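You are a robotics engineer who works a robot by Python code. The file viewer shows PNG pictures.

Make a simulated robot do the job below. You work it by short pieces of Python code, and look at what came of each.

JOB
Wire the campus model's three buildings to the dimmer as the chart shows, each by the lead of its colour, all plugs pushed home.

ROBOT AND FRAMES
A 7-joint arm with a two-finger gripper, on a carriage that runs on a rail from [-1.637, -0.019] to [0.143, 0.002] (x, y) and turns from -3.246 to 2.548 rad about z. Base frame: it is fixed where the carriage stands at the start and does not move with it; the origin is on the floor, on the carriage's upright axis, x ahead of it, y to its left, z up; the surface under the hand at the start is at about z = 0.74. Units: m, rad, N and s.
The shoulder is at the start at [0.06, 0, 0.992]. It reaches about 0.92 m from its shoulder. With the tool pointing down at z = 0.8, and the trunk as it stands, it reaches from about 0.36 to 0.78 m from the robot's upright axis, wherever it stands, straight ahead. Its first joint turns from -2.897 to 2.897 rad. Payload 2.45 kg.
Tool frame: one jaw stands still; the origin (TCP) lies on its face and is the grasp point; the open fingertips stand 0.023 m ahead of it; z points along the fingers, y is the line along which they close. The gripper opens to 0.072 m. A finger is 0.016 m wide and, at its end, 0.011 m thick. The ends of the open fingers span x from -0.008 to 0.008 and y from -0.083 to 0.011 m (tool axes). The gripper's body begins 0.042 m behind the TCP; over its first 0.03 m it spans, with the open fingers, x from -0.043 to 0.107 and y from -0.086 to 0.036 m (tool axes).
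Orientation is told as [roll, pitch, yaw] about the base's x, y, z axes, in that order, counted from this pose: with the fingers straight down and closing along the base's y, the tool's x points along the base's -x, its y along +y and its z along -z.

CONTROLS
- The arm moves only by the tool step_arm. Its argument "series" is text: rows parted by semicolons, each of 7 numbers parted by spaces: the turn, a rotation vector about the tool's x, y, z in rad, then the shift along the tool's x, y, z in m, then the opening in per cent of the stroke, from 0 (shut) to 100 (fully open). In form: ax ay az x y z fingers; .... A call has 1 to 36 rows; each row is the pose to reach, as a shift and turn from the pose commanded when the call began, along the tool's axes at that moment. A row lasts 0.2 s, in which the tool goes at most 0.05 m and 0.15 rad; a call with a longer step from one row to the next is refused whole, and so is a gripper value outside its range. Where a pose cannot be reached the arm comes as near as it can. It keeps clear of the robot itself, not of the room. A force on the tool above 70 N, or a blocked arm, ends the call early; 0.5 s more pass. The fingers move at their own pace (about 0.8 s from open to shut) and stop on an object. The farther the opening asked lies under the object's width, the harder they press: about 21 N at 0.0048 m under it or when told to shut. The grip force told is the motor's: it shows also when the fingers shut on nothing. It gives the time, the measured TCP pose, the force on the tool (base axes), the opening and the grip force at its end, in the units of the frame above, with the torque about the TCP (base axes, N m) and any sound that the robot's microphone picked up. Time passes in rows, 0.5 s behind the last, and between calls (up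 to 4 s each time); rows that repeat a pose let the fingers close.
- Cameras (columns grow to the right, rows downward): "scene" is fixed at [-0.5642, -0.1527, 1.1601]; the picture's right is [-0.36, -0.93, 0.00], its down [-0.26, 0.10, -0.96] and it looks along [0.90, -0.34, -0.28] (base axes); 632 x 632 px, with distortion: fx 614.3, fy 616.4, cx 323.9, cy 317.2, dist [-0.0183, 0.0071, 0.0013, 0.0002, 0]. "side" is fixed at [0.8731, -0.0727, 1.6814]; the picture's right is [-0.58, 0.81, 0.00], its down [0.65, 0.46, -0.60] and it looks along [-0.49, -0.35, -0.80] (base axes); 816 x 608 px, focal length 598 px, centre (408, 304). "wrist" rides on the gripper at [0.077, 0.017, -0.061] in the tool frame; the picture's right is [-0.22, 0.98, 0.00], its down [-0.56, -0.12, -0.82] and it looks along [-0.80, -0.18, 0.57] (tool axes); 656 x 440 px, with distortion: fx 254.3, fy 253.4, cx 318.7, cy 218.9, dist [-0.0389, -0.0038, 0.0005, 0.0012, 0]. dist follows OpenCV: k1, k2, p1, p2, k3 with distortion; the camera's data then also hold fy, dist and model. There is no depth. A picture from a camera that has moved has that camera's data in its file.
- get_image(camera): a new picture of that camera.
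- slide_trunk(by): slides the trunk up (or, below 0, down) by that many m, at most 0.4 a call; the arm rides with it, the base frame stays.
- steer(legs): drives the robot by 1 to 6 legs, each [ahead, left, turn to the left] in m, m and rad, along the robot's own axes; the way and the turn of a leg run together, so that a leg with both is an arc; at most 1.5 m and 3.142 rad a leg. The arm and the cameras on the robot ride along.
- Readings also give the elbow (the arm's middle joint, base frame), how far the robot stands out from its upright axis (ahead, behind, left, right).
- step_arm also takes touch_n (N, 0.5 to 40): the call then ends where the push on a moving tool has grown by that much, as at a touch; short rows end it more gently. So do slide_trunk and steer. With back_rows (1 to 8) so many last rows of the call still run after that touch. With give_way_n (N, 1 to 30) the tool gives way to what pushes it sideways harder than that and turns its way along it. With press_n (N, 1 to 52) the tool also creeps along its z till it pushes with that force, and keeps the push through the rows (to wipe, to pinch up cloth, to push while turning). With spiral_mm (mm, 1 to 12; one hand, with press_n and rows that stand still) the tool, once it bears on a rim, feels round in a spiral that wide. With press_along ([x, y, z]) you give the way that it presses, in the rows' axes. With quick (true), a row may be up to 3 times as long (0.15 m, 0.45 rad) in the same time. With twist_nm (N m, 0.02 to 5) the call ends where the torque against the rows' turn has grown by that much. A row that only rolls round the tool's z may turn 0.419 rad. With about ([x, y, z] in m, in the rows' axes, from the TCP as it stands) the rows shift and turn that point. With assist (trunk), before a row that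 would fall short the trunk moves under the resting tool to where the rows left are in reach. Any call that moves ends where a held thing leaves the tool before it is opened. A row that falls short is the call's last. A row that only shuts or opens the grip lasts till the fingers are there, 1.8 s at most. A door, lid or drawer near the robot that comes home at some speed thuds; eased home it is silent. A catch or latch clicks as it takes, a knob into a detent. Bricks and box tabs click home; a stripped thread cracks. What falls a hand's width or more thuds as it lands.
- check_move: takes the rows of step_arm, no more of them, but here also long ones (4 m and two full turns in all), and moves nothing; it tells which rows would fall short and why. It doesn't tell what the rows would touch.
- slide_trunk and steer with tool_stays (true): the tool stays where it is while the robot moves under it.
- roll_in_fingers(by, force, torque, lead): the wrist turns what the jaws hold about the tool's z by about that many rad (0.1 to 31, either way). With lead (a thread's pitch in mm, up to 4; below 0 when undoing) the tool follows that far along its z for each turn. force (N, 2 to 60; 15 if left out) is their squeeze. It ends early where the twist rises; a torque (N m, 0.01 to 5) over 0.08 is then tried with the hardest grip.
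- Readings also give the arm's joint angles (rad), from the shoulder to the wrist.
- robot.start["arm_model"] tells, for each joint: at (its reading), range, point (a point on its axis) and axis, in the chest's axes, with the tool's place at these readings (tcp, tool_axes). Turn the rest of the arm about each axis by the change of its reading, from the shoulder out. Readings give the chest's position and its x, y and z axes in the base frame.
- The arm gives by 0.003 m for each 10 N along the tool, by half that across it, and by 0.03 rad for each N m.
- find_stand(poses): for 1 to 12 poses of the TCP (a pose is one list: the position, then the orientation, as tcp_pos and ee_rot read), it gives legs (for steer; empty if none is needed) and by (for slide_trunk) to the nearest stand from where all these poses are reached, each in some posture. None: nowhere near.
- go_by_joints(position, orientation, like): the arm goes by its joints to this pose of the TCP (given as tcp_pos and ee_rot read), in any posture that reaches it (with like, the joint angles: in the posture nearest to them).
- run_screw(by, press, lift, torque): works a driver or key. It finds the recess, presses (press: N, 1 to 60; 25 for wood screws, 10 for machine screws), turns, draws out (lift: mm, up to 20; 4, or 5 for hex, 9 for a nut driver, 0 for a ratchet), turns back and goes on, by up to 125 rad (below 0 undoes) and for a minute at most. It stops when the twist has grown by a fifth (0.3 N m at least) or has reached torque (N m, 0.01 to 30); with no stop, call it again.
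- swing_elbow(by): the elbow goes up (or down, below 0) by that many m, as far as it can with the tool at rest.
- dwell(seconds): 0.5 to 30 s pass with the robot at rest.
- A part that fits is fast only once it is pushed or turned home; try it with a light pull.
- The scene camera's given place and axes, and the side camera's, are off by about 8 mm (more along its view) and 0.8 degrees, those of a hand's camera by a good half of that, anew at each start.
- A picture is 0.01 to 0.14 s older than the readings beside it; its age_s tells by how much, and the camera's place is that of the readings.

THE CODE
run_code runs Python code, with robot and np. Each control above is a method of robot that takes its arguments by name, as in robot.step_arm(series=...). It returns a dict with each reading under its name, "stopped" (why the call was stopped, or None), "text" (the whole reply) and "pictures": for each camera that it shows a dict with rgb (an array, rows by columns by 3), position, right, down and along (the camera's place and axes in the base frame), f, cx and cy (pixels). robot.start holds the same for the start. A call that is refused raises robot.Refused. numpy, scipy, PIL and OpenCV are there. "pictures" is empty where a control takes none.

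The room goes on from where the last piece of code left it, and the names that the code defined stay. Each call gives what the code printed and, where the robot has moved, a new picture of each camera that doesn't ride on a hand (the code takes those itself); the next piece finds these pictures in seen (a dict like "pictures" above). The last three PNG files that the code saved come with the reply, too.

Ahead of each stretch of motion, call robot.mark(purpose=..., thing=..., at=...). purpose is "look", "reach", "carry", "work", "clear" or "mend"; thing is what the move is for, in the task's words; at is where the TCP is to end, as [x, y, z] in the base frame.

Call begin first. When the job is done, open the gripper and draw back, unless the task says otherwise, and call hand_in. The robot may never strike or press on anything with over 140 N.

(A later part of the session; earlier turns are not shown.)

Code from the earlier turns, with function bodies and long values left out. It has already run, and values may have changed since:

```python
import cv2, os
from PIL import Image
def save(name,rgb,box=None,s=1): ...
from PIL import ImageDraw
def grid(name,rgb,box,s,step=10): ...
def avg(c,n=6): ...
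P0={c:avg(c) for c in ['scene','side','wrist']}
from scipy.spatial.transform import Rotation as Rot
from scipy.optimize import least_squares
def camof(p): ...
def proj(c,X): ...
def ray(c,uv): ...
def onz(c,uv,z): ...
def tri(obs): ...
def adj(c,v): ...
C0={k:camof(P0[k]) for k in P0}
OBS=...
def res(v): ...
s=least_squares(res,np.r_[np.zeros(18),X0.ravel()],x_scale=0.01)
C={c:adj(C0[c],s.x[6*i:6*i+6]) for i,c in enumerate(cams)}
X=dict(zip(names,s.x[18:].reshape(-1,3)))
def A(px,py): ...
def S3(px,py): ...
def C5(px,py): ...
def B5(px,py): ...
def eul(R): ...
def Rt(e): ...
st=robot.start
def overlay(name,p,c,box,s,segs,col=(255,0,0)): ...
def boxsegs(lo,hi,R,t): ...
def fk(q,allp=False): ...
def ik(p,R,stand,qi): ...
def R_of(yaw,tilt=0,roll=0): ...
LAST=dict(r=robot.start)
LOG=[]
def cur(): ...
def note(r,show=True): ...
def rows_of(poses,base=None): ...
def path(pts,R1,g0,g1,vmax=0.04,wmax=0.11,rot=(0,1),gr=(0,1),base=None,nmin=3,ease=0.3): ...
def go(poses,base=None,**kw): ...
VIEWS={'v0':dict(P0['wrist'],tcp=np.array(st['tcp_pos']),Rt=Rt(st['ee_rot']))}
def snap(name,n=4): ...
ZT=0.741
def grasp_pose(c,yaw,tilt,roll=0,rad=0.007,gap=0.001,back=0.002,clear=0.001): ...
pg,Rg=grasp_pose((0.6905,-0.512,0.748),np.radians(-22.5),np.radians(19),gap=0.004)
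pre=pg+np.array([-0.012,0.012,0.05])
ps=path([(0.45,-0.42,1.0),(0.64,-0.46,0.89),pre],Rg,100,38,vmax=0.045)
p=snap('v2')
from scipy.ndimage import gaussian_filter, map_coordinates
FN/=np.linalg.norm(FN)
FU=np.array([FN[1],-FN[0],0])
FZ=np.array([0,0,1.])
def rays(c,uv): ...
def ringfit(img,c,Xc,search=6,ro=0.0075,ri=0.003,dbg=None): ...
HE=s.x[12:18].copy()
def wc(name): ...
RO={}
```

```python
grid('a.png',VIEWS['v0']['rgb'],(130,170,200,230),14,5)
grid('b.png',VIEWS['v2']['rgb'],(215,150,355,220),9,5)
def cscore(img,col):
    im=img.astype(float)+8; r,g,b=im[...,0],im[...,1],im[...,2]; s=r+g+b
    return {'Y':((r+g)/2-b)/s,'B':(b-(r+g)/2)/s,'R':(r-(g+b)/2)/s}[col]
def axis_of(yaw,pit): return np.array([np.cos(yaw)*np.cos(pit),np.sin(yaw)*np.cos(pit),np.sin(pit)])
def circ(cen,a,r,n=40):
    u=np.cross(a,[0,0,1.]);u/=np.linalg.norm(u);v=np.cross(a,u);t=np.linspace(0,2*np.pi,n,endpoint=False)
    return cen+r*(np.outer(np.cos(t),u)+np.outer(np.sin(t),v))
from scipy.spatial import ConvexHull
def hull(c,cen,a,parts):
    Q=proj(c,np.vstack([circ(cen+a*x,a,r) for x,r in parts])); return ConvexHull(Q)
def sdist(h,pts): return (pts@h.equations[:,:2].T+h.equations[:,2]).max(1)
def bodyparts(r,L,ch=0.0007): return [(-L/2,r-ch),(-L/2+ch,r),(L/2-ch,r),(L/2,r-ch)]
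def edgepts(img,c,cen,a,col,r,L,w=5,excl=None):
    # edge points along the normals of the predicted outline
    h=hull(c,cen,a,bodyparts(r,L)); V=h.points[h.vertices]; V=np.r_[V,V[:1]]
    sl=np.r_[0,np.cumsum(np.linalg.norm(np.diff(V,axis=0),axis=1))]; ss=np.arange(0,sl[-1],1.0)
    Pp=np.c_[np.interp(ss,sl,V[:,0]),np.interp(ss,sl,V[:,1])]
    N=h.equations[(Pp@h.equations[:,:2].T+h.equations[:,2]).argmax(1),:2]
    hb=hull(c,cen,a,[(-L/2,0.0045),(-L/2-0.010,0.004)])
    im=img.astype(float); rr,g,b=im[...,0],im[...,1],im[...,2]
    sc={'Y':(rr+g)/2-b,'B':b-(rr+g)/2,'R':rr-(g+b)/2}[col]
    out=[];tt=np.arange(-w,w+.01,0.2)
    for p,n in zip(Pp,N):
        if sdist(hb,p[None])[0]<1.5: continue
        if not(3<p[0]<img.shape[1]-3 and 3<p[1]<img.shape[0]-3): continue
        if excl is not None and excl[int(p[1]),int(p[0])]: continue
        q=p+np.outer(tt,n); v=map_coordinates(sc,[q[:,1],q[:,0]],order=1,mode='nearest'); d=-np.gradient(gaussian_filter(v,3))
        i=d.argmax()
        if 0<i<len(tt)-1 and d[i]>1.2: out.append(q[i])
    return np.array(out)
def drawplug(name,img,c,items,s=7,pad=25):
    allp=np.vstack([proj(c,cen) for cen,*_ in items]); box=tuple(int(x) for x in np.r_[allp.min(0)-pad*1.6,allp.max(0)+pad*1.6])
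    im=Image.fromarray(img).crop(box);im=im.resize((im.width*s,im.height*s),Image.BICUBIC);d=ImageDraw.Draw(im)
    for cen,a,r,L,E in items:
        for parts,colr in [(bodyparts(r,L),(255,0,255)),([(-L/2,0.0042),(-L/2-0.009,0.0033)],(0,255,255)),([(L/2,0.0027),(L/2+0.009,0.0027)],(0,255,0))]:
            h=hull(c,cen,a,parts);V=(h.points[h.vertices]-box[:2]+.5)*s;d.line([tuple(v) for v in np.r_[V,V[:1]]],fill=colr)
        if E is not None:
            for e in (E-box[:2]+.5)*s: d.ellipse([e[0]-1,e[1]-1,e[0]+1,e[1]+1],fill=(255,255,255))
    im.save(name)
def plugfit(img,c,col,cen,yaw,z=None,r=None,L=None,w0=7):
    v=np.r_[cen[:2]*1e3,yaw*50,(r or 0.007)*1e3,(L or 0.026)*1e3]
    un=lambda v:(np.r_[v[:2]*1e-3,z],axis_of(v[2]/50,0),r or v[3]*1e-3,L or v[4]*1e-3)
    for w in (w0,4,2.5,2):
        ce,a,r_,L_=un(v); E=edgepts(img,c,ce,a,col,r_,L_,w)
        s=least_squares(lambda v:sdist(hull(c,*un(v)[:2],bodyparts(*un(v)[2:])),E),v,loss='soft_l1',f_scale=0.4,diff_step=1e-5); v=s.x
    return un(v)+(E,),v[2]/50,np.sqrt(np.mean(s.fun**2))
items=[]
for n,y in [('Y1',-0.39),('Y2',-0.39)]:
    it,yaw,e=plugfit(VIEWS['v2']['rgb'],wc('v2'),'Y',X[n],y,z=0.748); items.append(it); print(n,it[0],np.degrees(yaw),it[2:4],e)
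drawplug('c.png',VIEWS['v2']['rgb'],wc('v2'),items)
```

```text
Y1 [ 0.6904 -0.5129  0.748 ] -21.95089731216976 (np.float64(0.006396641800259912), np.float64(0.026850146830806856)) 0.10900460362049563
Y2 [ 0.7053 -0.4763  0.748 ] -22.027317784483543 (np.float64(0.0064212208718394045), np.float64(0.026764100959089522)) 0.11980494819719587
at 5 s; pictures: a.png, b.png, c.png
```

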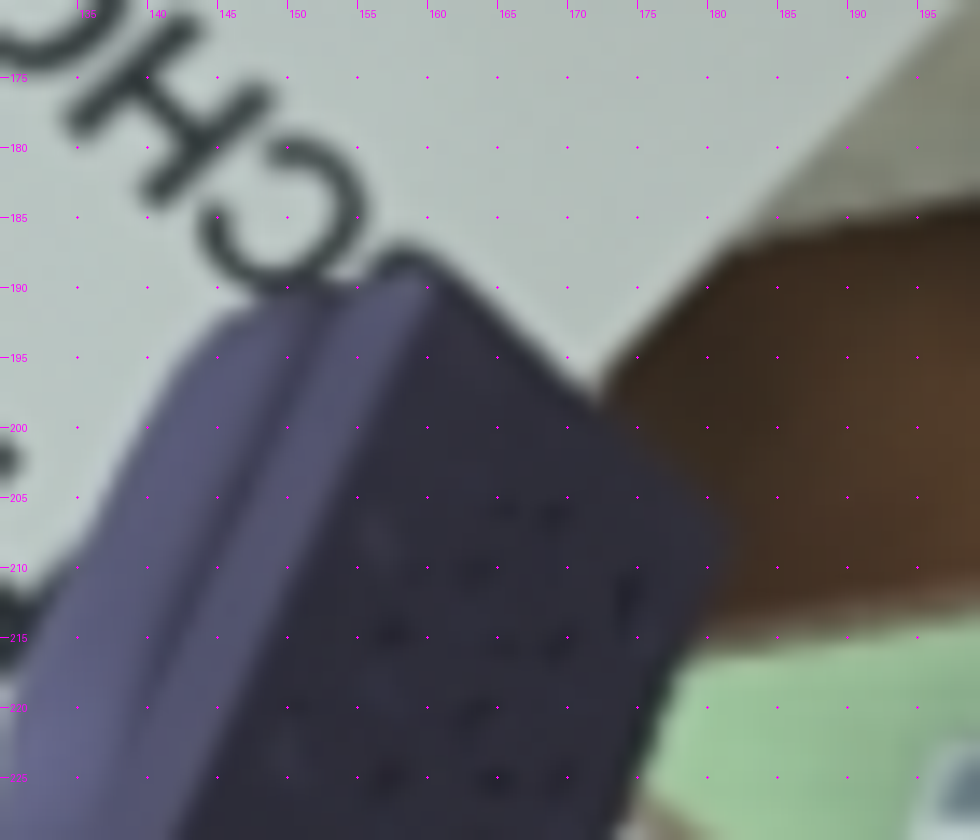

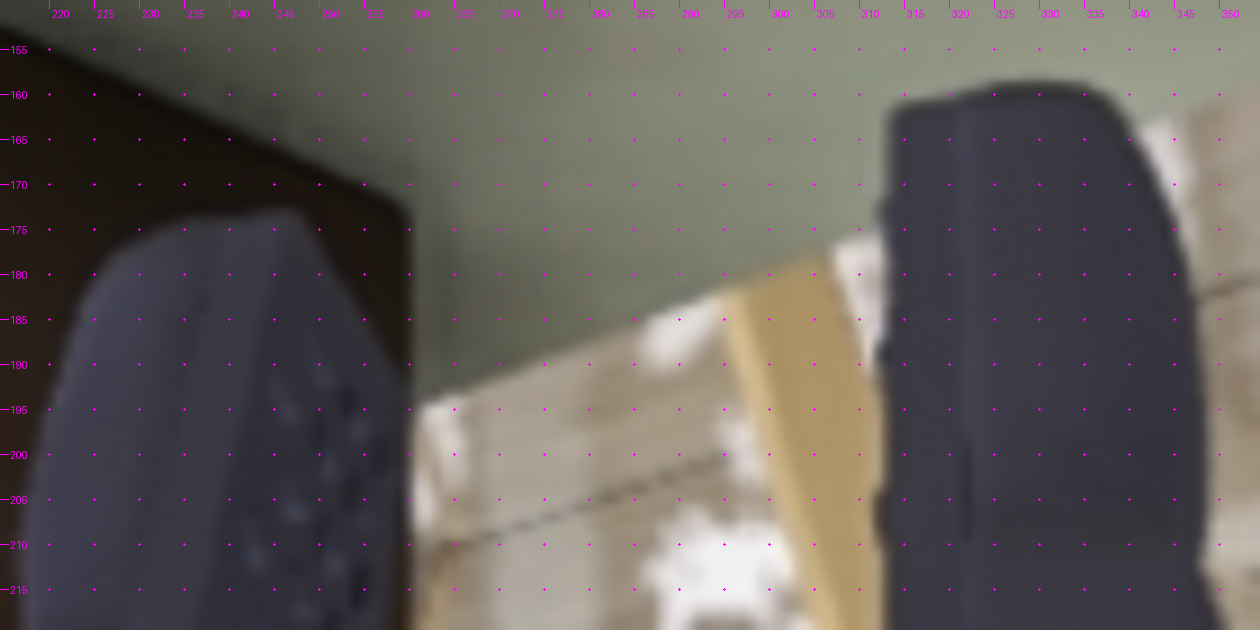

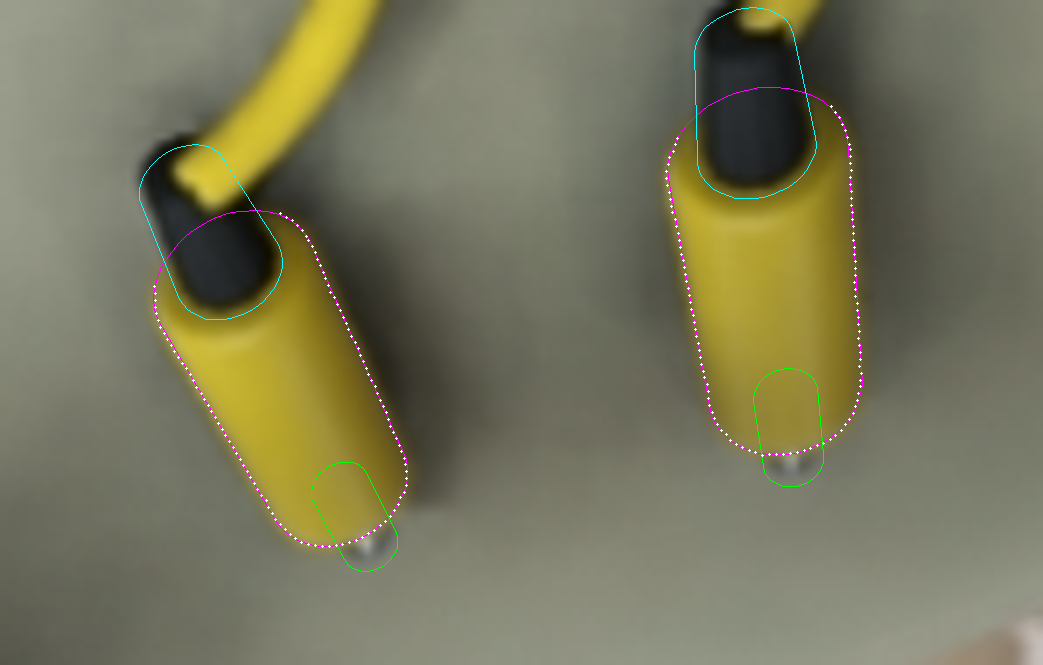

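```python
OB={}  # (point,view)->(uv,sigma)
for n in OBS:
    for c,uv in OBS[n].items(): OB[n,'v0' if c=='wrist' else c]=(np.array(uv,float),0.6)
for k,uv in RO.items(): OB[k]=(uv,0.25)
for it,n in zip(items,['Y1','Y2']): OB[n,'v2']=(proj(wc('v2'),it[0])[0],0.4)
for n,uv in dict(mSb=(214.2,113.3),mSt=(201.5,145.5),mTb=(290.3,235),mTt=(288.7,260.5),tab=(415,226.3),B2=(365,217),R1=(385,220),R2=(401.4,217.7),d1t=(115.5,30),d1k=(75.5,47.3)).items(): OB[n,'v1']=(np.array(uv),0.7)
OB['mTb','v2']=(np.array((260.2,172.3)),0.7); OB['mTt','v2']=(np.array((261.3,262.7)),0.8)
for n in ['Y1','Y2','B1','B2','R1','R2']:
    d=[0,0]; it,yaw,e=plugfit(P0['side']['rgb'],C['side'],n[0],X[n],{'Y':-.38,'B':-.2,'R':0.}[n[0]],z=0.7485,r=0.0065,L=0.027,w0=2.5); print(n,np.degrees(yaw),e,proj(C['side'],it[0])[0]-OBS[n]['side']); OB[n,'side']=(proj(C['side'],it[0])[0],0.3)
FING=[((160.5,187.8),1,-0.0718),((182.3,207.7),-1,-0.0718),((247.8,172.7),1,-0.028),((313.2,161.3),1,0.0)]
def nomcam():
    ts=[];rs=[]
    for p in VIEWS.values():
        c=camof(p); ts.append(p['Rt'].T@(c['t']-p['tcp'])); rs.append(p['Rt'].T@c['R'])
    return dict(c,t=np.mean(ts,0),R=Rot.from_matrix(rs).mean().as_matrix())
EXTRA=[]
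def BA(verbose=True,sp=0.0004,sr=0.001):
    global C,X,HE,VP
    nm=sorted({k[0] for k in OB}); vs=sorted({k[1] for k in OB}-{'side','scene'}); NC=nomcam()
    def un(v):
        Cc={'side':adj(C0['side'],v[:6]),'scene':adj(C0['scene'],v[6:12])}
        for i,k in enumerate(vs): Cc[k]=adj(adj(camof(VIEWS[k]),v[12:18]),v[21+6*i:27+6*i])
        return Cc,dict(zip(nm,v[21+6*len(vs):].reshape(-1,3)))
    byv={k:[n for n in nm if (n,k) in OB] for k in vs+['side','scene']}
    def res(v):
        Cc,Xx=un(v); r=[]
        for k,ns in byv.items():
            r+=list(((proj(Cc[k],np.array([Xx[n] for n in ns]))-np.array([OB[n,k][0] for n in ns]))/np.array([OB[n,k][1] for n in ns])[:,None]).ravel())
        for i in range(3):
            s_=0.55 if i==2 else 1
            r+=list(v[6*i:6*i+3]/(s_*np.array([.004,.004,.007])))+list(v[6*i+3:6*i+6]/(s_*0.008))
        for i in range(len(vs)): r+=list(v[21+6*i:24+6*i]/sp)+list(v[24+6*i:27+6*i]/sr)
        hc=adj(NC,v[12:18])
        for uv,sx,y in FING: r+=list((proj(hc,[sx*(0.008+v[18]),y+(v[20] if y<0 else 0),0.023+v[19]])[0]-uv)/0.8)
        r+=[v[18]/0.001,(v[19]+0.0005)/0.001,v[20]/0.0005]
        for g,sg in [(['mTb','mSb','d1b','d3b','tab'],.0005),(['T','H','S'],.0002),(['D1','D2','D3'],.0002),(['mTt','mSt'],.0005),(['d1t','d1k','d3t','d3k'],.0005)]:
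            z=np.array([Xx[n][2] for n in g]); r+=list((z-z.mean())/sg)
        zt=np.mean([Xx[n][2] for n in ['mTb','mSb','d1b','d3b','tab']])
        r+=[(Xx[n][2]-zt-0.0065)/0.0005 for n in nm if n[0] in 'YBR']
        for a,b in [('mTb','mTt'),('mSb','mSt'),('d1b','d1t'),('d3b','d3t')]: r+=list((Xx[a]-Xx[b])[:2]/0.0005)
        r+=list((Xx['T']+Xx['S']-2*Xx['H'])/0.0003)+list((Xx['D1']+Xx['D3']-2*Xx['D2'])/0.0003)
        for f in EXTRA: r+=list(f(Xx))
        return np.array(r)
    s=least_squares(res,np.r_[np.zeros(21+6*len(vs)),np.array([X[n] for n in nm]).ravel()],x_scale=0.01)
    Cc,Xx=un(s.x); X.update(Xx); C=Cc; HE=s.x[12:18].copy()
    sd=np.sqrt(np.diag(np.linalg.inv(s.jac.T@s.jac))); SD=dict(zip(nm,sd[21+6*len(vs):].reshape(-1,3)))
    print('cost',s.cost,len(s.fun),'HE',HE,'sd',sd[12:18],'fing',s.x[18:21]); print('cam in tool',adj(NC,HE)['t'])
    print('table',np.mean([X[n][2] for n in ['mTb','mSb','d1b','d3b','tab']]))
    for n in nm:
        if verbose or n in ['T','H','S','D1','D2','D3']: print(n,X[n],SD[n],{k:np.round(proj(C[k],X[n])[0]-OB[n,k][0],1).tolist() for k in byv if (n,k) in OB} if verbose else '')
BA()
```

```text
Y1 -21.57307217720796 0.33499983316723614 [ 0.2932 -0.2409]
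Y2 -21.41838859618739 0.367824072878497 [ 0.5511 -0.2088]
B1 -11.237959218046711 0.348770540645441 [ 0.8464 -0.896 ]
B2 -10.581049171906319 0.3737842465184473 [ 0.7808 -0.9207]
R1 1.4558326338104197 0.3646707484582922 [ 0.9105 -1.2125]
R2 0.9173302408063698 0.28791453875494494 [ 0.8035 -1.3496]
cost 32.630973813159336 244 HE [ 0.     -0.0047  0.0036  0.0005  0.0023  0.0018] sd [0.0003 0.0008 0.001  0.0014 0.0016 0.0023] fing [-0.0002 -0.0013 -0.0004]
cam in tool [ 0.0762  0.0174 -0.0562]
table 0.7419693586378665
B1 [ 0.6787 -0.4186  0.7486] [0.0011 0.001  0.0013] {'side': [0.0, 0.1], 'scene': [0.3, 0.4]}
B2 [ 0.6864 -0.3798  0.7487] [0.0012 0.001  0.0013] {'v0': [-0.1, -0.2], 'v1': [-0.0, -0.2], 'side': [0.0, 0.1], 'scene': [0.3, 0.3]}
D1 [ 0.181  -0.5895  0.782 ] [0.0008 0.001  0.0012] {'v0': [-0.0, -0.0], 'side': [0.1, 0.0], 'scene': [0.0, -0.0]}
D2 [ 0.1211 -0.5903  0.782 ] [0.0008 0.001  0.0012] {'v0': [0.0, 0.1], 'side': [0.0, 0.0], 'scene': [0.0, -0.0]}
D3 [ 0.0612 -0.5911  0.782 ] [0.0009 0.0011 0.0012] {'side': [0.1, 0.1], 'scene': [0.1, 0.0]}
H [ 0.5501 -0.5839  0.7825] [0.0008 0.0009 0.0011] {'v0': [-0.1, -0.2], 'v1': [-0.0, 0.2], 'side': [0.1, -0.1], 'scene': [0.0, -0.1]}
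R1 [ 0.7103 -0.3326  0.7485] [0.0012 0.001  0.0013] {'v0': [-0.1, 0.0], 'v1': [0.1, -0.1], 'side': [0.1, 0.1], 'scene': [0.6, -0.1]}
R2 [ 0.7089 -0.2935  0.7485] [0.0013 0.001  0.0013] {'v0': [-0.2, 0.2], 'v1': [0.1, -0.2], 'side': [0.1, 0.1], 'scene': [0.5, -0.0]}
S [ 0.4255 -0.5857  0.7825] [0.0008 0.0009 0.0011] {'v0': [0.0, -0.1], 'v1': [-0.1, 0.1], 'side': [0.0, -0.0], 'scene': [-0.1, -0.2]}
T [ 0.6746 -0.5822  0.7827] [0.0009 0.001  0.0011] {'v0': [0.0, -0.2], 'v1': [0.0, 0.1], 'v2': [0.1, -0.1], 'side': [-0.1, -0.1], 'scene': [0.1, -0.0]}
Y1 [ 0.6892 -0.5117  0.7485] [0.001  0.0009 0.0012] {'v2': [-0.0, 0.1], 'side': [0.1, 0.0], 'scene': [-0.4, 0.7]}
Y2 [ 0.7032 -0.4763  0.7486] [0.0011 0.0008 0.0012] {'v2': [0.0, 0.0], 'side': [-0.0, -0.1], 'scene': [-0.1, 0.8]}
d1b [ 0.2147 -0.5907  0.7421] [0.0008 0.0011 0.0013] {'v0': [0.2, 0.2], 'side': [-0.5, 0.2], 'scene': [0.2, 0.1]}
d1k [ 0.2163 -0.6469  0.8186] [0.0009 0.0012 0.0013] {'v0': [-0.0, 0.4], 'v1': [-0.5, -0.2], 'side': [0.1, 0.6], 'scene': [-0.3, 0.1]}
d1t [ 0.2149 -0.5908  0.8189] [0.0008 0.001  0.0012] {'v0': [-0.1, 0.7], 'v1': [0.5, -1.6], 'side': [-0.7, 0.4], 'scene': [0.2, -0.0]}
d3b [ 0.0281 -0.5931  0.742 ] [0.0011 0.0013 0.0013] {'side': [0.1, -0.6], 'scene': [-0.1, -0.0]}
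d3k [ 0.0281 -0.6503  0.8186] [0.0013 0.0015 0.0013] {'side': [-0.0, -0.2], 'scene': [-0.1, -0.0]}
d3t [ 0.0281 -0.5931  0.8186] [0.0011 0.0013 0.0013] {'side': [-0.1, -0.1], 'scene': [-0.1, -0.2]}
mSb [ 0.3622 -0.5888  0.7421] [0.0009 0.001  0.0013] {'v0': [-0.2, -0.1], 'v1': [0.6, 0.2], 'side': [-0.3, -0.4], 'scene': [-0.5, 0.4]}
mSt [ 0.3623 -0.5887  0.8198] [0.0009 0.001  0.0012] {'v0': [-0.2, 0.1], 'v1': [-0.1, 0.2], 'side': [-0.2, -0.6], 'scene': [-0.3, 0.8]}
mTb [ 0.7378 -0.5826  0.7421] [0.0011 0.0012 0.0013] {'v0': [0.4, 0.0], 'v1': [0.4, -0.1], 'v2': [-0.4, -0.1], 'side': [0.0, -0.1], 'scene': [-0.0, -0.0]}
mTt [ 0.7376 -0.5826  0.8196] [0.0011 0.0012 0.0012] {'v0': [0.2, -0.3], 'v1': [0.2, 0.3], 'v2': [-0.7, 0.4], 'side': [-0.3, 0.8], 'scene': [-0.2, -0.1]}
tab [ 0.7719 -0.2526  0.7415] [0.0015 0.0011 0.0013] {'v0': [-0.2, 0.1], 'v1': [1.0, 0.6], 'side': [-0.5, -0.8], 'scene': [-0.9, -0.9]}
at 5 s; pictures: none, as the robot has not moved
```

```python
ZT=0.742;RAD=0.0065;LB=0.027
def cur():
    r=LAST['r']; p=np.array(r['tcp_pos'],float);R=Rt(r['ee_rot'])
    return p,R
it,yaw,e=plugfit(VIEWS['v2']['rgb'],wc('v2'),'Y',X['Y1'],-0.39,z=0.7485,r=RAD,L=LB); print(it[0],np.degrees(yaw),e)
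for tilt,roll in [(19,0),(19,3),(19,5)]:
    pg,Rg=grasp_pose(it[0],yaw,np.radians(tilt),np.radians(roll),rad=RAD,gap=0.0015,clear=0.001)
    print(tilt,roll,pg,'plug in tool',Rg.T@(it[0]-pg),[ (pg+Rg@np.array(k)).round(4) for k in [(-.025,-.08,-.042),(-.02,-.078,-.042),(0.0,-.08,-.042),(-.043,-.086,-.042),(0.107,0.036,-0.042)]])
segs=boxsegs((-.023,-.078,-.075),(.023,.022,-.042),Rt(st['ee_rot']),np.array(st['tcp_pos']))+boxsegs((-.008,0,-.0),(.008,.011,.023),Rt(st['ee_rot']),np.array(st['tcp_pos']))+boxsegs((-.008,-.083,-.0),(.008,-.072,.023),Rt(st['ee_rot']),np.array(st['tcp_pos']))
overlay('a.png',P0['scene'],C['scene'],(260,140,410,290),6,segs)
overlay('b.png',P0['side'],C['side'],(440,60,590,180),7,segs)
```

```text
[ 0.6887 -0.5115  0.7485] -22.292752952453583 0.5417986295206075
19 0 [ 0.6839 -0.5009  0.7674] plug in tool [-0.0019 -0.008   0.0206] [array([ 0.6628, -0.5787,  0.8152]), array([ 0.6592, -0.5751,  0.8136]), array([ 0.6409, -0.5698,  0.8071]), array([ 0.6762, -0.5907,  0.8211]), array([ 0.5913, -0.424 ,  0.7722])]
19 3 [ 0.6841 -0.4999  0.7676] plug in tool [-0.0019 -0.008   0.0214] [array([ 0.6639, -0.5753,  0.8196]), array([ 0.6603, -0.5717,  0.8179]), array([ 0.6419, -0.5667,  0.8115]), array([ 0.6775, -0.587 ,  0.8258]), array([ 0.5915, -0.4228,  0.7706])]
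19 5 [ 0.6842 -0.4992  0.7678] plug in tool [-0.0019 -0.008   0.0219] [array([ 0.6647, -0.5728,  0.8224]), array([ 0.6611, -0.5693,  0.8206]), array([ 0.6426, -0.5645,  0.8143]), array([ 0.6784, -0.5844,  0.8288]), array([ 0.5917, -0.422 ,  0.7695])]
at 5 s; pictures: a.png, b.png
```

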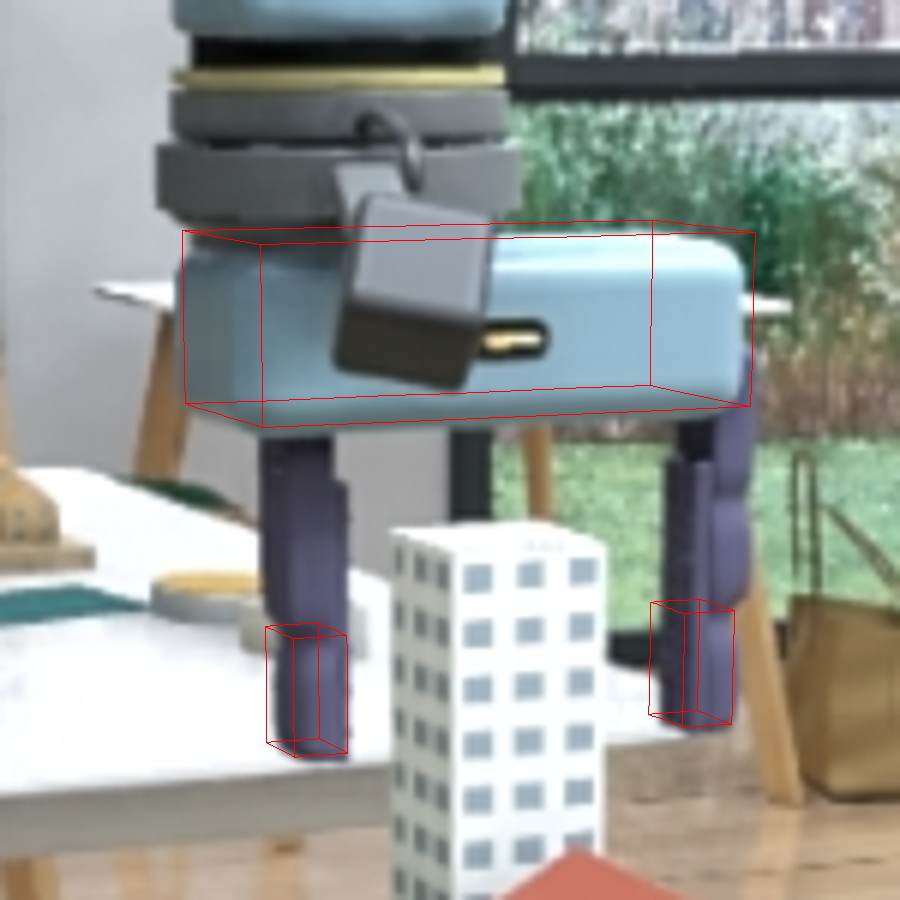

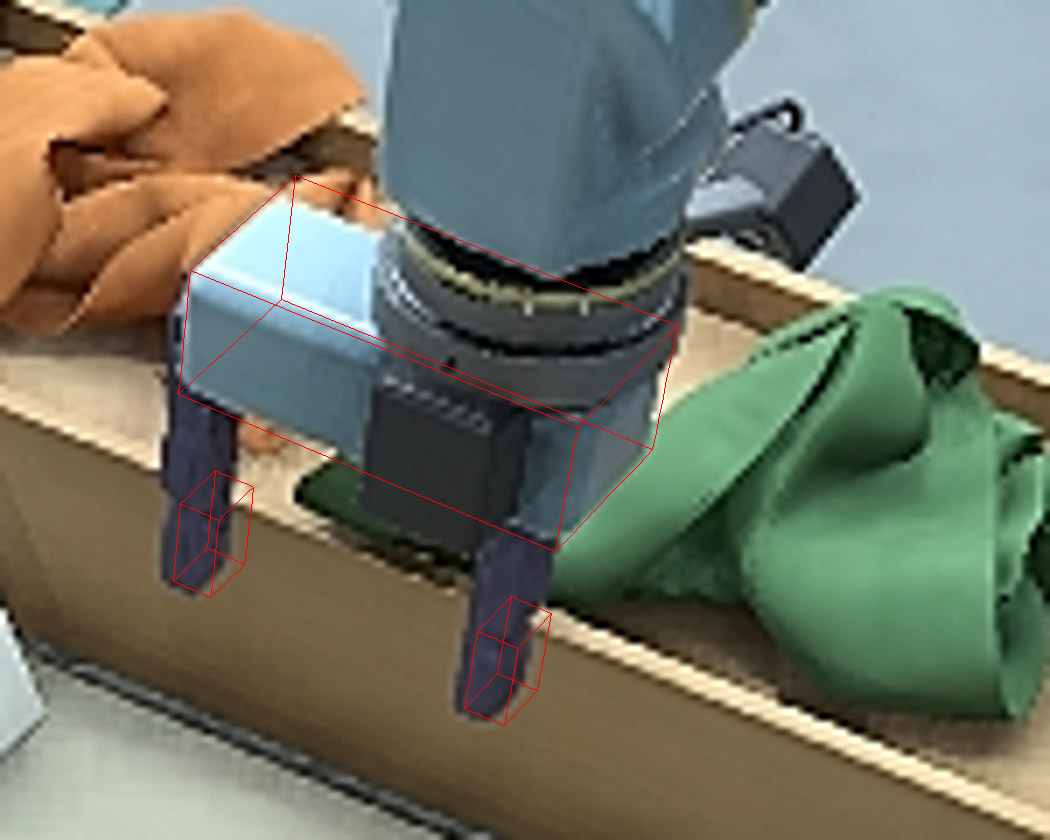

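```python
pg,Rg=grasp_pose(it[0],yaw,np.radians(18),rad=RAD,gap=0.0015,clear=0.0005)
print(pg)
robot.mark(purpose='reach',thing='yellow lead, first plug',at=list(pg))
# the commanded pose is the last aim; the reading carries noise
CMD=(pre,R_of(np.radians(-22.5),np.radians(19)))
def best():
    # TCP from the reading and from the wrist camera's place, averaged
    p,R=cur(); c=camof(robot.get_image(camera='wrist')['pictures']['wrist']); NC=nomcam()
    R2=c['R']@NC['R'].T; p2=c['t']-R2@NC['t']; return p,p2,eul(R2)
print(best(),CMD[0])
p2=best()[1]; base=((cur()[0]+p2)/2,cur()[1])
ps=path([pg+np.array([-0.002,0.004,0.022]),pg],Rg,38,36,vmax=0.012,base=base)
go(ps,base=base,touch_n=3)
print(best())
p=snap('v3'); grid('b.png',p['rgb'],(200,90,400,250),6)
```

```text
[ 0.6844 -0.5011  0.7668]
(array([ 0.6762, -0.4877,  0.8168]), array([ 0.6764, -0.4873,  0.8172]), array([ 0.0016, -0.3297, -0.3918])) [ 0.675  -0.4867  0.8164]
{'t': 7.9, 'stopped': None, 'tcp_pos': [0.6855, -0.5013, 0.766], 'ee_rot': [0.001, -0.313, -0.392], 'force': [-0.2, 0.4, 0.3], 'torque': [0.06, -0.02, 0.0], 'gripper_width': 0.0261, 'gripper_force': 0.0, 'joint angles': [0.883, 1.138, 0.094, 1.173, -0.061, 0.642, -0.707]}
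  >> ["joints allow a turn about the tool's z of: [4.538, -2.793]"]
(array([ 0.6855, -0.5013,  0.766 ]), array([ 0.6838, -0.4997,  0.7658]), array([ 0.0017, -0.3152, -0.3911]))
v3 cam in tool [ 0.0787  0.0181 -0.0625] [-0.6843 -0.8521  1.6355]
at 8 s; pictures: scene, side, b.png
```

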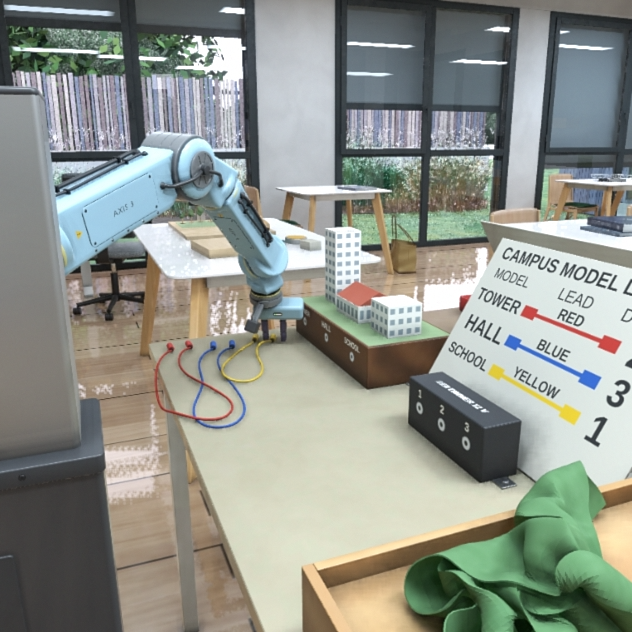

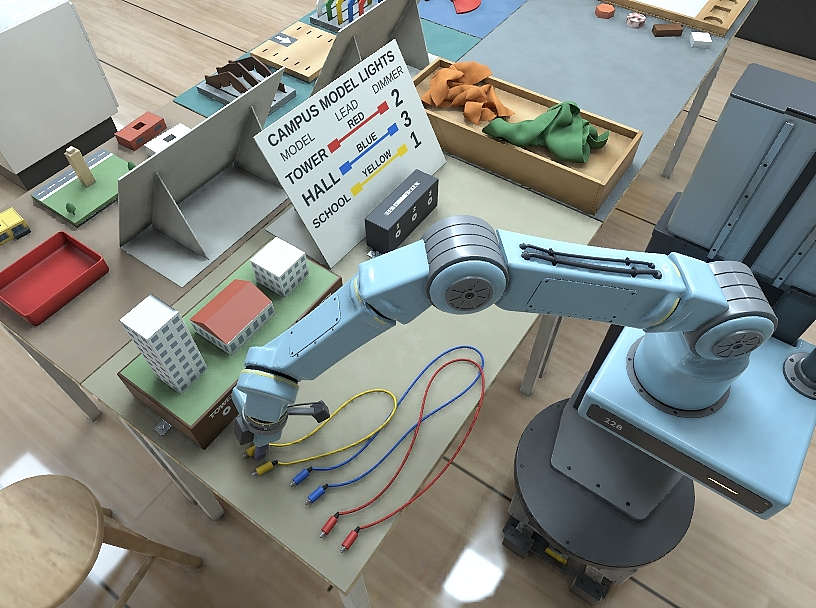

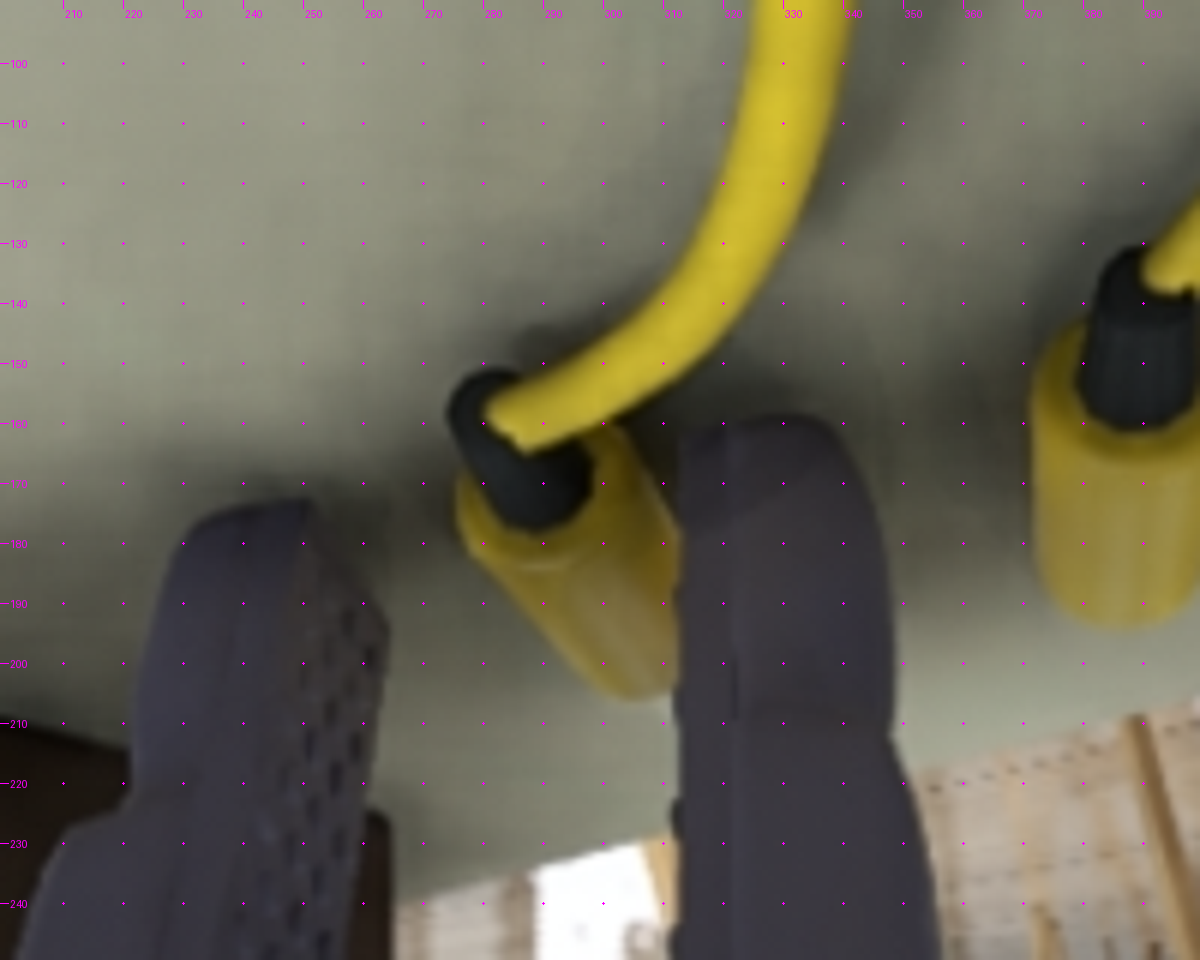

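```python
def fingermask(width):
    m=np.zeros((440,656),np.uint8)
    cv2.fillPoly(m,[np.array([(310,158),(345,155),(355,215),(365,330),(309,330)])],1)
    hc=adj(nomcam(),HE)
    Q=proj(hc,np.array([[x,-width+y,z] for x in (-.009,.009) for y in (0.0005,-0.012) for z in (0.023,-0.04)]))
    cv2.fillConvexPoly(m,cv2.convexHull(Q.round().astype(np.int32)),1)
    return m>0
def plugfit(img,c,col,cen,yaw,z=None,r=None,L=None,w0=7,excl=None,pit=0,fitpit=False,fitz=False):
    v=np.r_[cen[:2]*1e3,yaw*50,(r or 0.0065)*1e3,(L or 0.027)*1e3,z*1e3,pit*50]+1e-4
    un=lambda v:(np.r_[v[:2]*1e-3,v[5]*1e-3 if fitz else z],axis_of(v[2]/50,v[6]/50 if fitpit else pit),r or v[3]*1e-3,L or v[4]*1e-3)
    for w in (w0,4,2.5,2):
        ce,a,r_,L_=un(v); E=edgepts(img,c,ce,a,col,r_,L_,w,excl); v0=v.copy()
        s=least_squares(lambda d:np.r_[sdist(hull(c,*un(v0+d)[:2],bodyparts(*un(v0+d)[2:])),E),d*0.02],np.zeros(7),loss='soft_l1',f_scale=0.4,jac='3-point'); v=v0+s.x
    return un(v)+(E,),v[2]/50,np.sqrt(np.mean(s.fun**2))
ex=fingermask(0.0261);items3=[]
for n in ['Y1','Y2']:
    it3,yw,e=plugfit(VIEWS['v3']['rgb'],wc('v3'),'Y',X[n],-0.385,z=0.7485,excl=ex); items3.append(it3); print(n,it3[0],np.degrees(yw),it3[2:4],e)
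    it2,yw,e=plugfit(VIEWS['v2']['rgb'],wc('v2'),'Y',X[n],-0.385,z=0.7485); print('  v2',it2[0],np.degrees(yw),it2[2:4],e)
    OB[n,'v3']=(proj(wc('v3'),it3[0])[0],0.5)
drawplug('c.png',VIEWS['v3']['rgb'],wc('v3'),items3,s=6)
save('a.png',VIEWS['v3']['rgb'],s=2)
uv,par,e=ringfit(VIEWS['v3']['rgb'],wc('v3'),X['T'],search=8,ro=0.009,ri=0.0035); print(uv,proj(wc('v3'),X['T']),par,e)
for L_ in LOG:
    p,R=fk(L_['joint angles']); print(p,L_['chest position'],L_['robot x, y, heading'],L_['tcp_pos'],p+L_['chest position']-L_['tcp_pos'],L_['chest axes'])
```

```text
Y1 [ 0.6867 -0.5094  0.7485] -21.681728899574566 (np.float64(0.006137584903909546), np.float64(0.025068245966737422)) 0.11844091510556078
  v2 [ 0.6894 -0.5118  0.7485] -21.964507689818642 (np.float64(0.006172487127035857), np.float64(0.025996497807297295)) 0.0998958096770102
Y2 [ 0.7004 -0.4751  0.7485] -22.008624651821634 (np.float64(0.006096672280367368), np.float64(0.02511787222979554)) 0.12317554205802829
  v2 [ 0.7035 -0.4764  0.7485] -21.96270659989791 (np.float64(0.0061834199169812035), np.float64(0.02594209680619103)) 0.10886216288707652
[175.0391 278.9536] [[175.6707 280.3434]] [8.7233 3.5132 1.0997] 0.13450491870691234
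[ 0.1156 -0.4015  0.0537] [0.1358, 0.0016, 0.9916] [0.1361, 0.0021, 0.001] [0.2525, -0.3997, 1.046] [-0.0011 -0.0002 -0.0007] [[1.0, 0.0017, -0.0001], [-0.0017, 1.0, 0.0001], [0.0001, -0.0001, 1.0]]
[ 0.5395 -0.49   -0.1745] [0.1363, 0.0017, 0.9916] [0.1374, 0.0043, 0.0] [0.6762, -0.4877, 0.8168] [-0.0004 -0.0006  0.0003] [[1.0, 0.0017, 0.0], [-0.0017, 1.0, 0.0], [0.0, 0.0, 1.0]]
[ 0.5473 -0.5034 -0.2263] [0.1363, 0.0017, 0.9916] [0.1374, 0.0043, 0.0] [0.6855, -0.5013, 0.766] [-0.0019 -0.0004 -0.0007] [[1.0, 0.0017, 0.0], [-0.0017, 1.0, 0.0], [0.0, 0.0, 1.0]]
at 8 s; pictures: c.png, a.png
```

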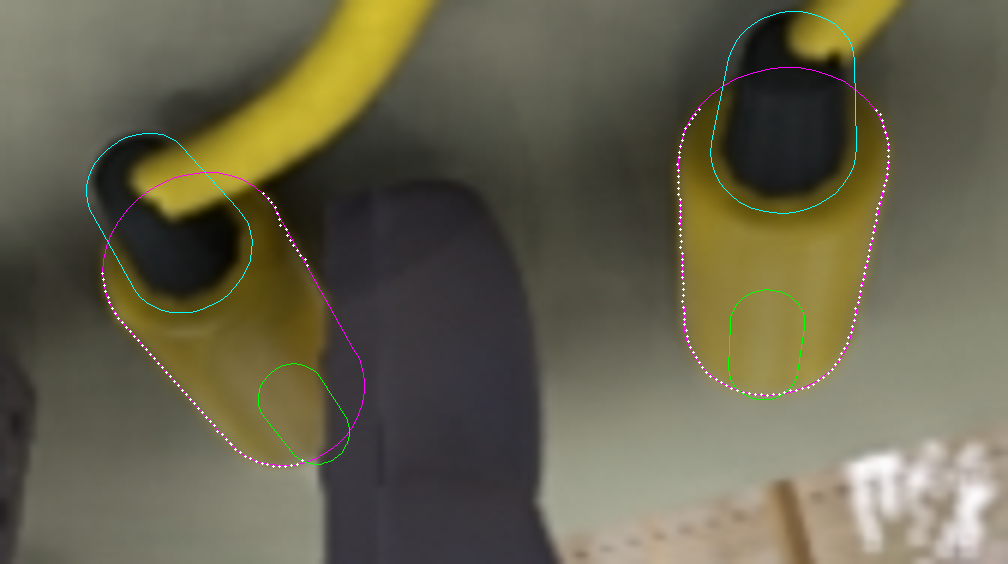

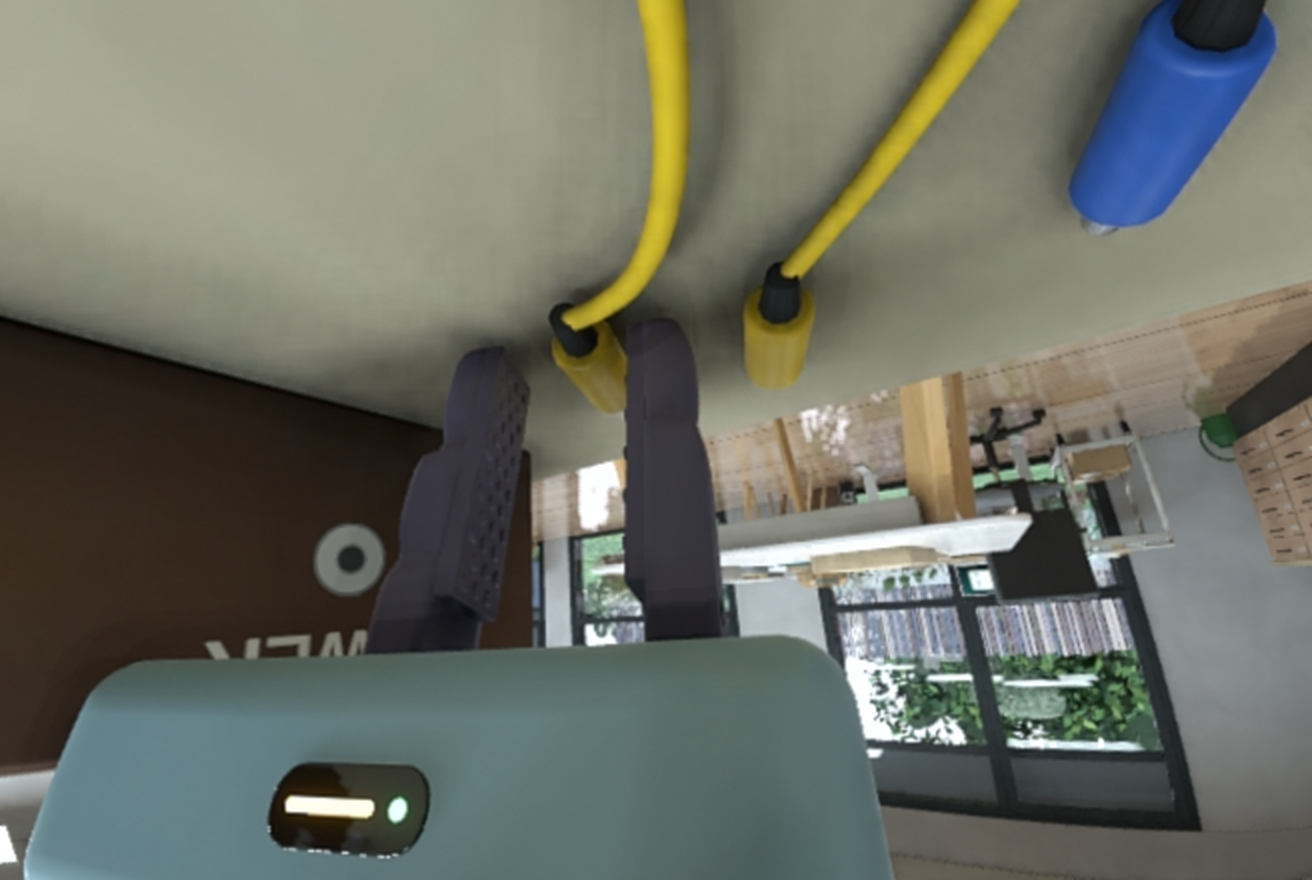

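```python
OB['T','v3']=(uv,0.25)
it3,yw,e=plugfit(VIEWS['v3']['rgb'],wc('v3'),'B',X['B1'],-0.195,z=0.7475); print(it3[0],np.degrees(yw),it3[2:4],e); OB['B1','v3']=(proj(wc('v3'),it3[0])[0],0.5)
OB['mTb','v3']=(np.array((264.7,225.3)),0.8)
NC=nomcam(); NC['t']=np.array([0.0768,0.0172,-0.0614]); print(nomcam()['t'])
def nomcam(): return NC
def fused(r,pic):
    p1=np.array(r['tcp_pos'],float);R1=Rt(r['ee_rot'])
    c=camof(pic); R2=c['R']@NC['R'].T; p2=c['t']-R2@NC['t']
    a,b=fk(r['joint angles']); Rc=np.array(r['chest axes']).T; p3=Rc@a+r['chest position']; R3=Rc@b
    return (p1+p2+p3)/3,Rot.from_matrix([R1,R2,R2,R3]).mean().as_matrix(),np.array([p1,p2,p3]),np.array([eul(R1),eul(R2),eul(R3)])
def setview(name,r):
    p=VIEWS[name]
    if 'raw' not in p: p['raw']={k:p[k] for k in ['position','right','down','along','f','fy','cx','cy','dist']}
    t,R,a,b=fused(r,p['raw']); p['tcp'],p['Rt']=t,R
    p['position']=t+R@NC['t']; p['right'],p['down'],p['along']=(R@NC['R']).T
    return t,R,a,b
for n,r in zip(['v0','v1','v2','v3'],[st]+LOG):
    t,R,a,b=setview(n,r); print(n,t,((a-t)*1e3).round(1).tolist(),((b-eul(R))*1e3).round(1).tolist())
BA(sp=0.0004,sr=0.0008)
print('Y1 in tool',VIEWS['v3']['Rt'].T@(X['Y1']-VIEWS['v3']['tcp']))
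for vn in ['v2','v3']:
  for n in ['Y1','Y2']:
    it3,yw,e=plugfit(VIEWS[vn]['rgb'],C[vn],'Y',X[n],-0.385,z=X[n][2],excl=ex if vn=='v3' else None); print(vn,n,it3[0],np.degrees(yw),it3[2:4],e)
```

```text
[ 0.6794 -0.4188  0.7475] -10.787469325148967 (np.float64(0.006266879607371424), np.float64(0.025525874623200082)) 0.2804236602791324
[ 0.077   0.0175 -0.0622]
v0 [ 0.1159 -0.4018  1.0463] [[-0.1, -0.1, -0.4], [-0.4, -0.0, 0.6], [0.5, 0.1, -0.2]] [[-0.6, 0.5, -0.2], [-0.1, -0.1, 0.2], [0.7, -0.4, -0.2]]
v1 [ 0.2526 -0.3998  1.0458] [[-0.1, 0.1, 0.2], [0.6, -0.2, 0.3], [-0.5, 0.1, -0.5]] [[0.1, -0.8, 0.9], [-0.7, 0.6, -0.0], [1.4, -0.4, -0.8]]
v2 [ 0.6765 -0.4874  0.8173] [[-0.3, -0.3, -0.5], [0.0, 0.3, 0.6], [0.2, 0.0, -0.1]] [[0.5, -0.4, -0.0], [-0.1, 0.4, -0.0], [-0.4, -0.5, 0.0]]
v3 [ 0.6846 -0.5006  0.766 ] [[0.9, -0.7, 0.0], [-0.7, 1.0, 0.6], [-0.2, -0.2, -0.6]] [[-0.6, 1.0, -0.1], [-0.1, -0.6, 0.5], [0.7, 0.2, -1.0]]
cost 34.67347441912486 260 HE [ 0.0003 -0.0039  0.0034  0.0011  0.0011  0.0024] sd [0.0003 0.0008 0.001  0.0012 0.0014 0.0022] fing [-0.0002 -0.0013 -0.0004]
cam in tool [ 0.0762  0.0174 -0.0562]
table 0.7412831679824403
B1 [ 0.6801 -0.4198  0.7481] [0.0009 0.0007 0.0011] {'v3': [0.1, -0.2], 'side': [-0.4, 0.0], 'scene': [0.5, 0.2]}
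B2 [ 0.6874 -0.3804  0.748 ] [0.001  0.0009 0.0011] {'v0': [-0.1, -0.2], 'v1': [-0.1, -0.2], 'side': [0.0, 0.1], 'scene': [0.3, 0.4]}
D1 [ 0.1811 -0.5896  0.7816] [0.0008 0.0009 0.0011] {'v0': [-0.0, -0.0], 'side': [0.0, 0.0], 'scene': [-0.0, -0.0]}
D2 [ 0.1211 -0.5904  0.7816] [0.0007 0.001  0.0011] {'v0': [0.0, 0.0], 'side': [0.0, 0.0], 'scene': [0.0, -0.0]}
D3 [ 0.0612 -0.5911  0.7816] [0.0008 0.0011 0.0011] {'side': [0.1, 0.0], 'scene': [0.0, 0.0]}
H [ 0.5504 -0.5846  0.7821] [0.0007 0.0008 0.001 ] {'v0': [-0.1, -0.1], 'v1': [-0.1, 0.2], 'side': [0.1, -0.1], 'scene': [0.0, -0.1]}
R1 [ 0.7114 -0.3332  0.7479] [0.0011 0.0009 0.0012] {'v0': [-0.1, 0.0], 'v1': [-0.1, -0.2], 'side': [0.1, 0.1], 'scene': [0.6, -0.0]}
R2 [ 0.7101 -0.294   0.7478] [0.0011 0.0009 0.0012] {'v0': [-0.1, 0.2], 'v1': [-0.0, -0.2], 'side': [0.1, 0.1], 'scene': [0.5, -0.0]}
S [ 0.4258 -0.5862  0.782 ] [0.0007 0.0008 0.001 ] {'v0': [0.0, -0.1], 'v1': [-0.1, 0.1], 'side': [0.1, -0.1], 'scene': [-0.1, -0.2]}
T [ 0.675  -0.583   0.7823] [0.0008 0.0008 0.001 ] {'v0': [0.0, -0.1], 'v1': [-0.1, 0.0], 'v2': [0.1, -0.1], 'v3': [0.1, -0.1], 'side': [0.1, -0.2], 'scene': [0.2, -0.1]}
Y1 [ 0.6901 -0.5124  0.7475] [0.0009 0.0008 0.0011] {'v2': [0.1, -0.0], 'v3': [-0.3, 0.4], 'side': [0.2, 0.2], 'scene': [-0.5, 0.9]}
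Y2 [ 0.704  -0.4768  0.7477] [0.0009 0.0007 0.0011] {'v2': [-0.1, -0.1], 'v3': [0.0, 0.3], 'side': [0.1, 0.1], 'scene': [-0.2, 1.0]}
d1b [ 0.2147 -0.5909  0.7415] [0.0008 0.001  0.0011] {'v0': [0.2, 0.1], 'side': [-0.4, 0.2], 'scene': [0.2, 0.2]}
d1k [ 0.2161 -0.6471  0.8183] [0.0008 0.0011 0.0012] {'v0': [-0.1, 0.3], 'v1': [-0.4, -0.0], 'side': [0.2, 0.5], 'scene': [-0.2, 0.1]}
d1t [ 0.2148 -0.591   0.8186] [0.0008 0.001  0.0012] {'v0': [-0.2, 0.6], 'v1': [0.7, -1.3], 'side': [-0.7, 0.3], 'scene': [0.3, -0.0]}
d3b [ 0.0281 -0.593   0.7413] [0.0011 0.0013 0.0012] {'side': [0.1, -0.5], 'scene': [-0.2, 0.1]}
d3k [ 0.0279 -0.6503  0.8183] [0.0013 0.0015 0.0012] {'side': [-0.0, -0.2], 'scene': [-0.1, -0.0]}
d3t [ 0.028  -0.593   0.8182] [0.0011 0.0013 0.0012] {'side': [-0.1, -0.1], 'scene': [-0.1, -0.2]}
mSb [ 0.3624 -0.5893  0.7414] [0.0009 0.0009 0.0011] {'v0': [-0.2, -0.1], 'v1': [0.6, 0.3], 'side': [-0.3, -0.4], 'scene': [-0.5, 0.4]}
mSt [ 0.3625 -0.5891  0.8194] [0.0009 0.0009 0.0011] {'v0': [-0.2, 0.0], 'v1': [-0.0, 0.2], 'side': [-0.2, -0.6], 'scene': [-0.2, 0.8]}
mTb [ 0.7385 -0.5836  0.7414] [0.001  0.001  0.0011] {'v0': [0.5, 0.1], 'v1': [0.4, -0.2], 'v2': [-0.3, -0.1], 'v3': [-0.1, 0.1], 'side': [0.1, -0.0], 'scene': [-0.0, 0.0]}
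mTt [ 0.7383 -0.5836  0.8193] [0.001  0.001  0.0011] {'v0': [0.2, -0.2], 'v1': [0.2, 0.3], 'v2': [-0.7, 0.2], 'side': [-0.3, 0.7], 'scene': [-0.2, -0.2]}
tab [ 0.7732 -0.2532  0.7408] [0.0014 0.001  0.0012] {'v0': [-0.1, 0.1], 'v1': [0.8, 0.6], 'side': [-0.5, -0.7], 'scene': [-1.0, -0.9]}
Y1 in tool [-0.0034 -0.0089  0.0205]
v2 Y1 [ 0.69   -0.5124  0.7475] -22.022475925442585 (np.float64(0.006214753018119613), np.float64(0.026188861582483937)) 0.09646758983177908
v2 Y2 [ 0.7041 -0.4768  0.7477] -22.049303181356162 (np.float64(0.0062202631860596965), np.float64(0.025988847420159604)) 0.11670329237451567
v3 Y1 [ 0.6899 -0.512   0.7475] -21.77205753486666 (np.float64(0.006313882253930908), np.float64(0.025650042472498604)) 0.11603746657695294
v3 Y2 [ 0.7037 -0.4767  0.7477] -22.113293383258483 (np.float64(0.006253604894481451), np.float64(0.025673017793084646)) 0.12247130488485651
at 8 s; pictures: none, as the robot has not moved
```

```python
RAD=0.00625;LB=0.026;ZT=0.7412
def snap(name,n=4):
    p=avg('wrist',n); VIEWS[name]=p; t,R,a,b=setview(name,LAST['r']); LAST['pose']=(t,R); LAST['for']=LAST['r']
    print(name,'tcp',t,'eul',eul(R),'spread mm',(np.abs(a-t).max(0)*1e3).round(1)); return p
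def cur():
    if LAST.get('for') is not LAST['r']:
        t,R,_,_=fused(LAST['r'],robot.get_image(camera='wrist')['pictures']['wrist']); LAST['pose']=(t,R); LAST['for']=LAST['r']
    return LAST['pose']
p,R=cur()
q=p+np.array([0,0,-0.0011])-0.002*R[:,1]
go([(q,R,31),(q,R,24),(q,R,0),(q,R,0),(q,R,0)])
p=snap('v4'); grid('b.png',p['rgb'],(220,110,380,250),7)
```

```text
{'t': 9.3, 'stopped': None, 'tcp_pos': [0.685, -0.5017, 0.7657], 'ee_rot': [0.001, -0.313, -0.392], 'force': [0.1, 0.3, 0.8], 'torque': [-0.01, -0.01, -0.01], 'gripper_width': 0.0116, 'gripper_force': 20.8, 'joint angles': [0.885, 1.141, 0.094, 1.168, -0.063, 0.644, -0.709]}
  >> ['mean force: [-0.09, 0.1, 0.15]', "joints allow a turn about the tool's z of: [4.538, -2.793]"]
v4 tcp [ 0.6844 -0.5023  0.7655] eul [ 0.0008 -0.314  -0.3914] spread mm [0.6 0.6 0.8]
at 9 s; pictures: scene, side, b.png
```

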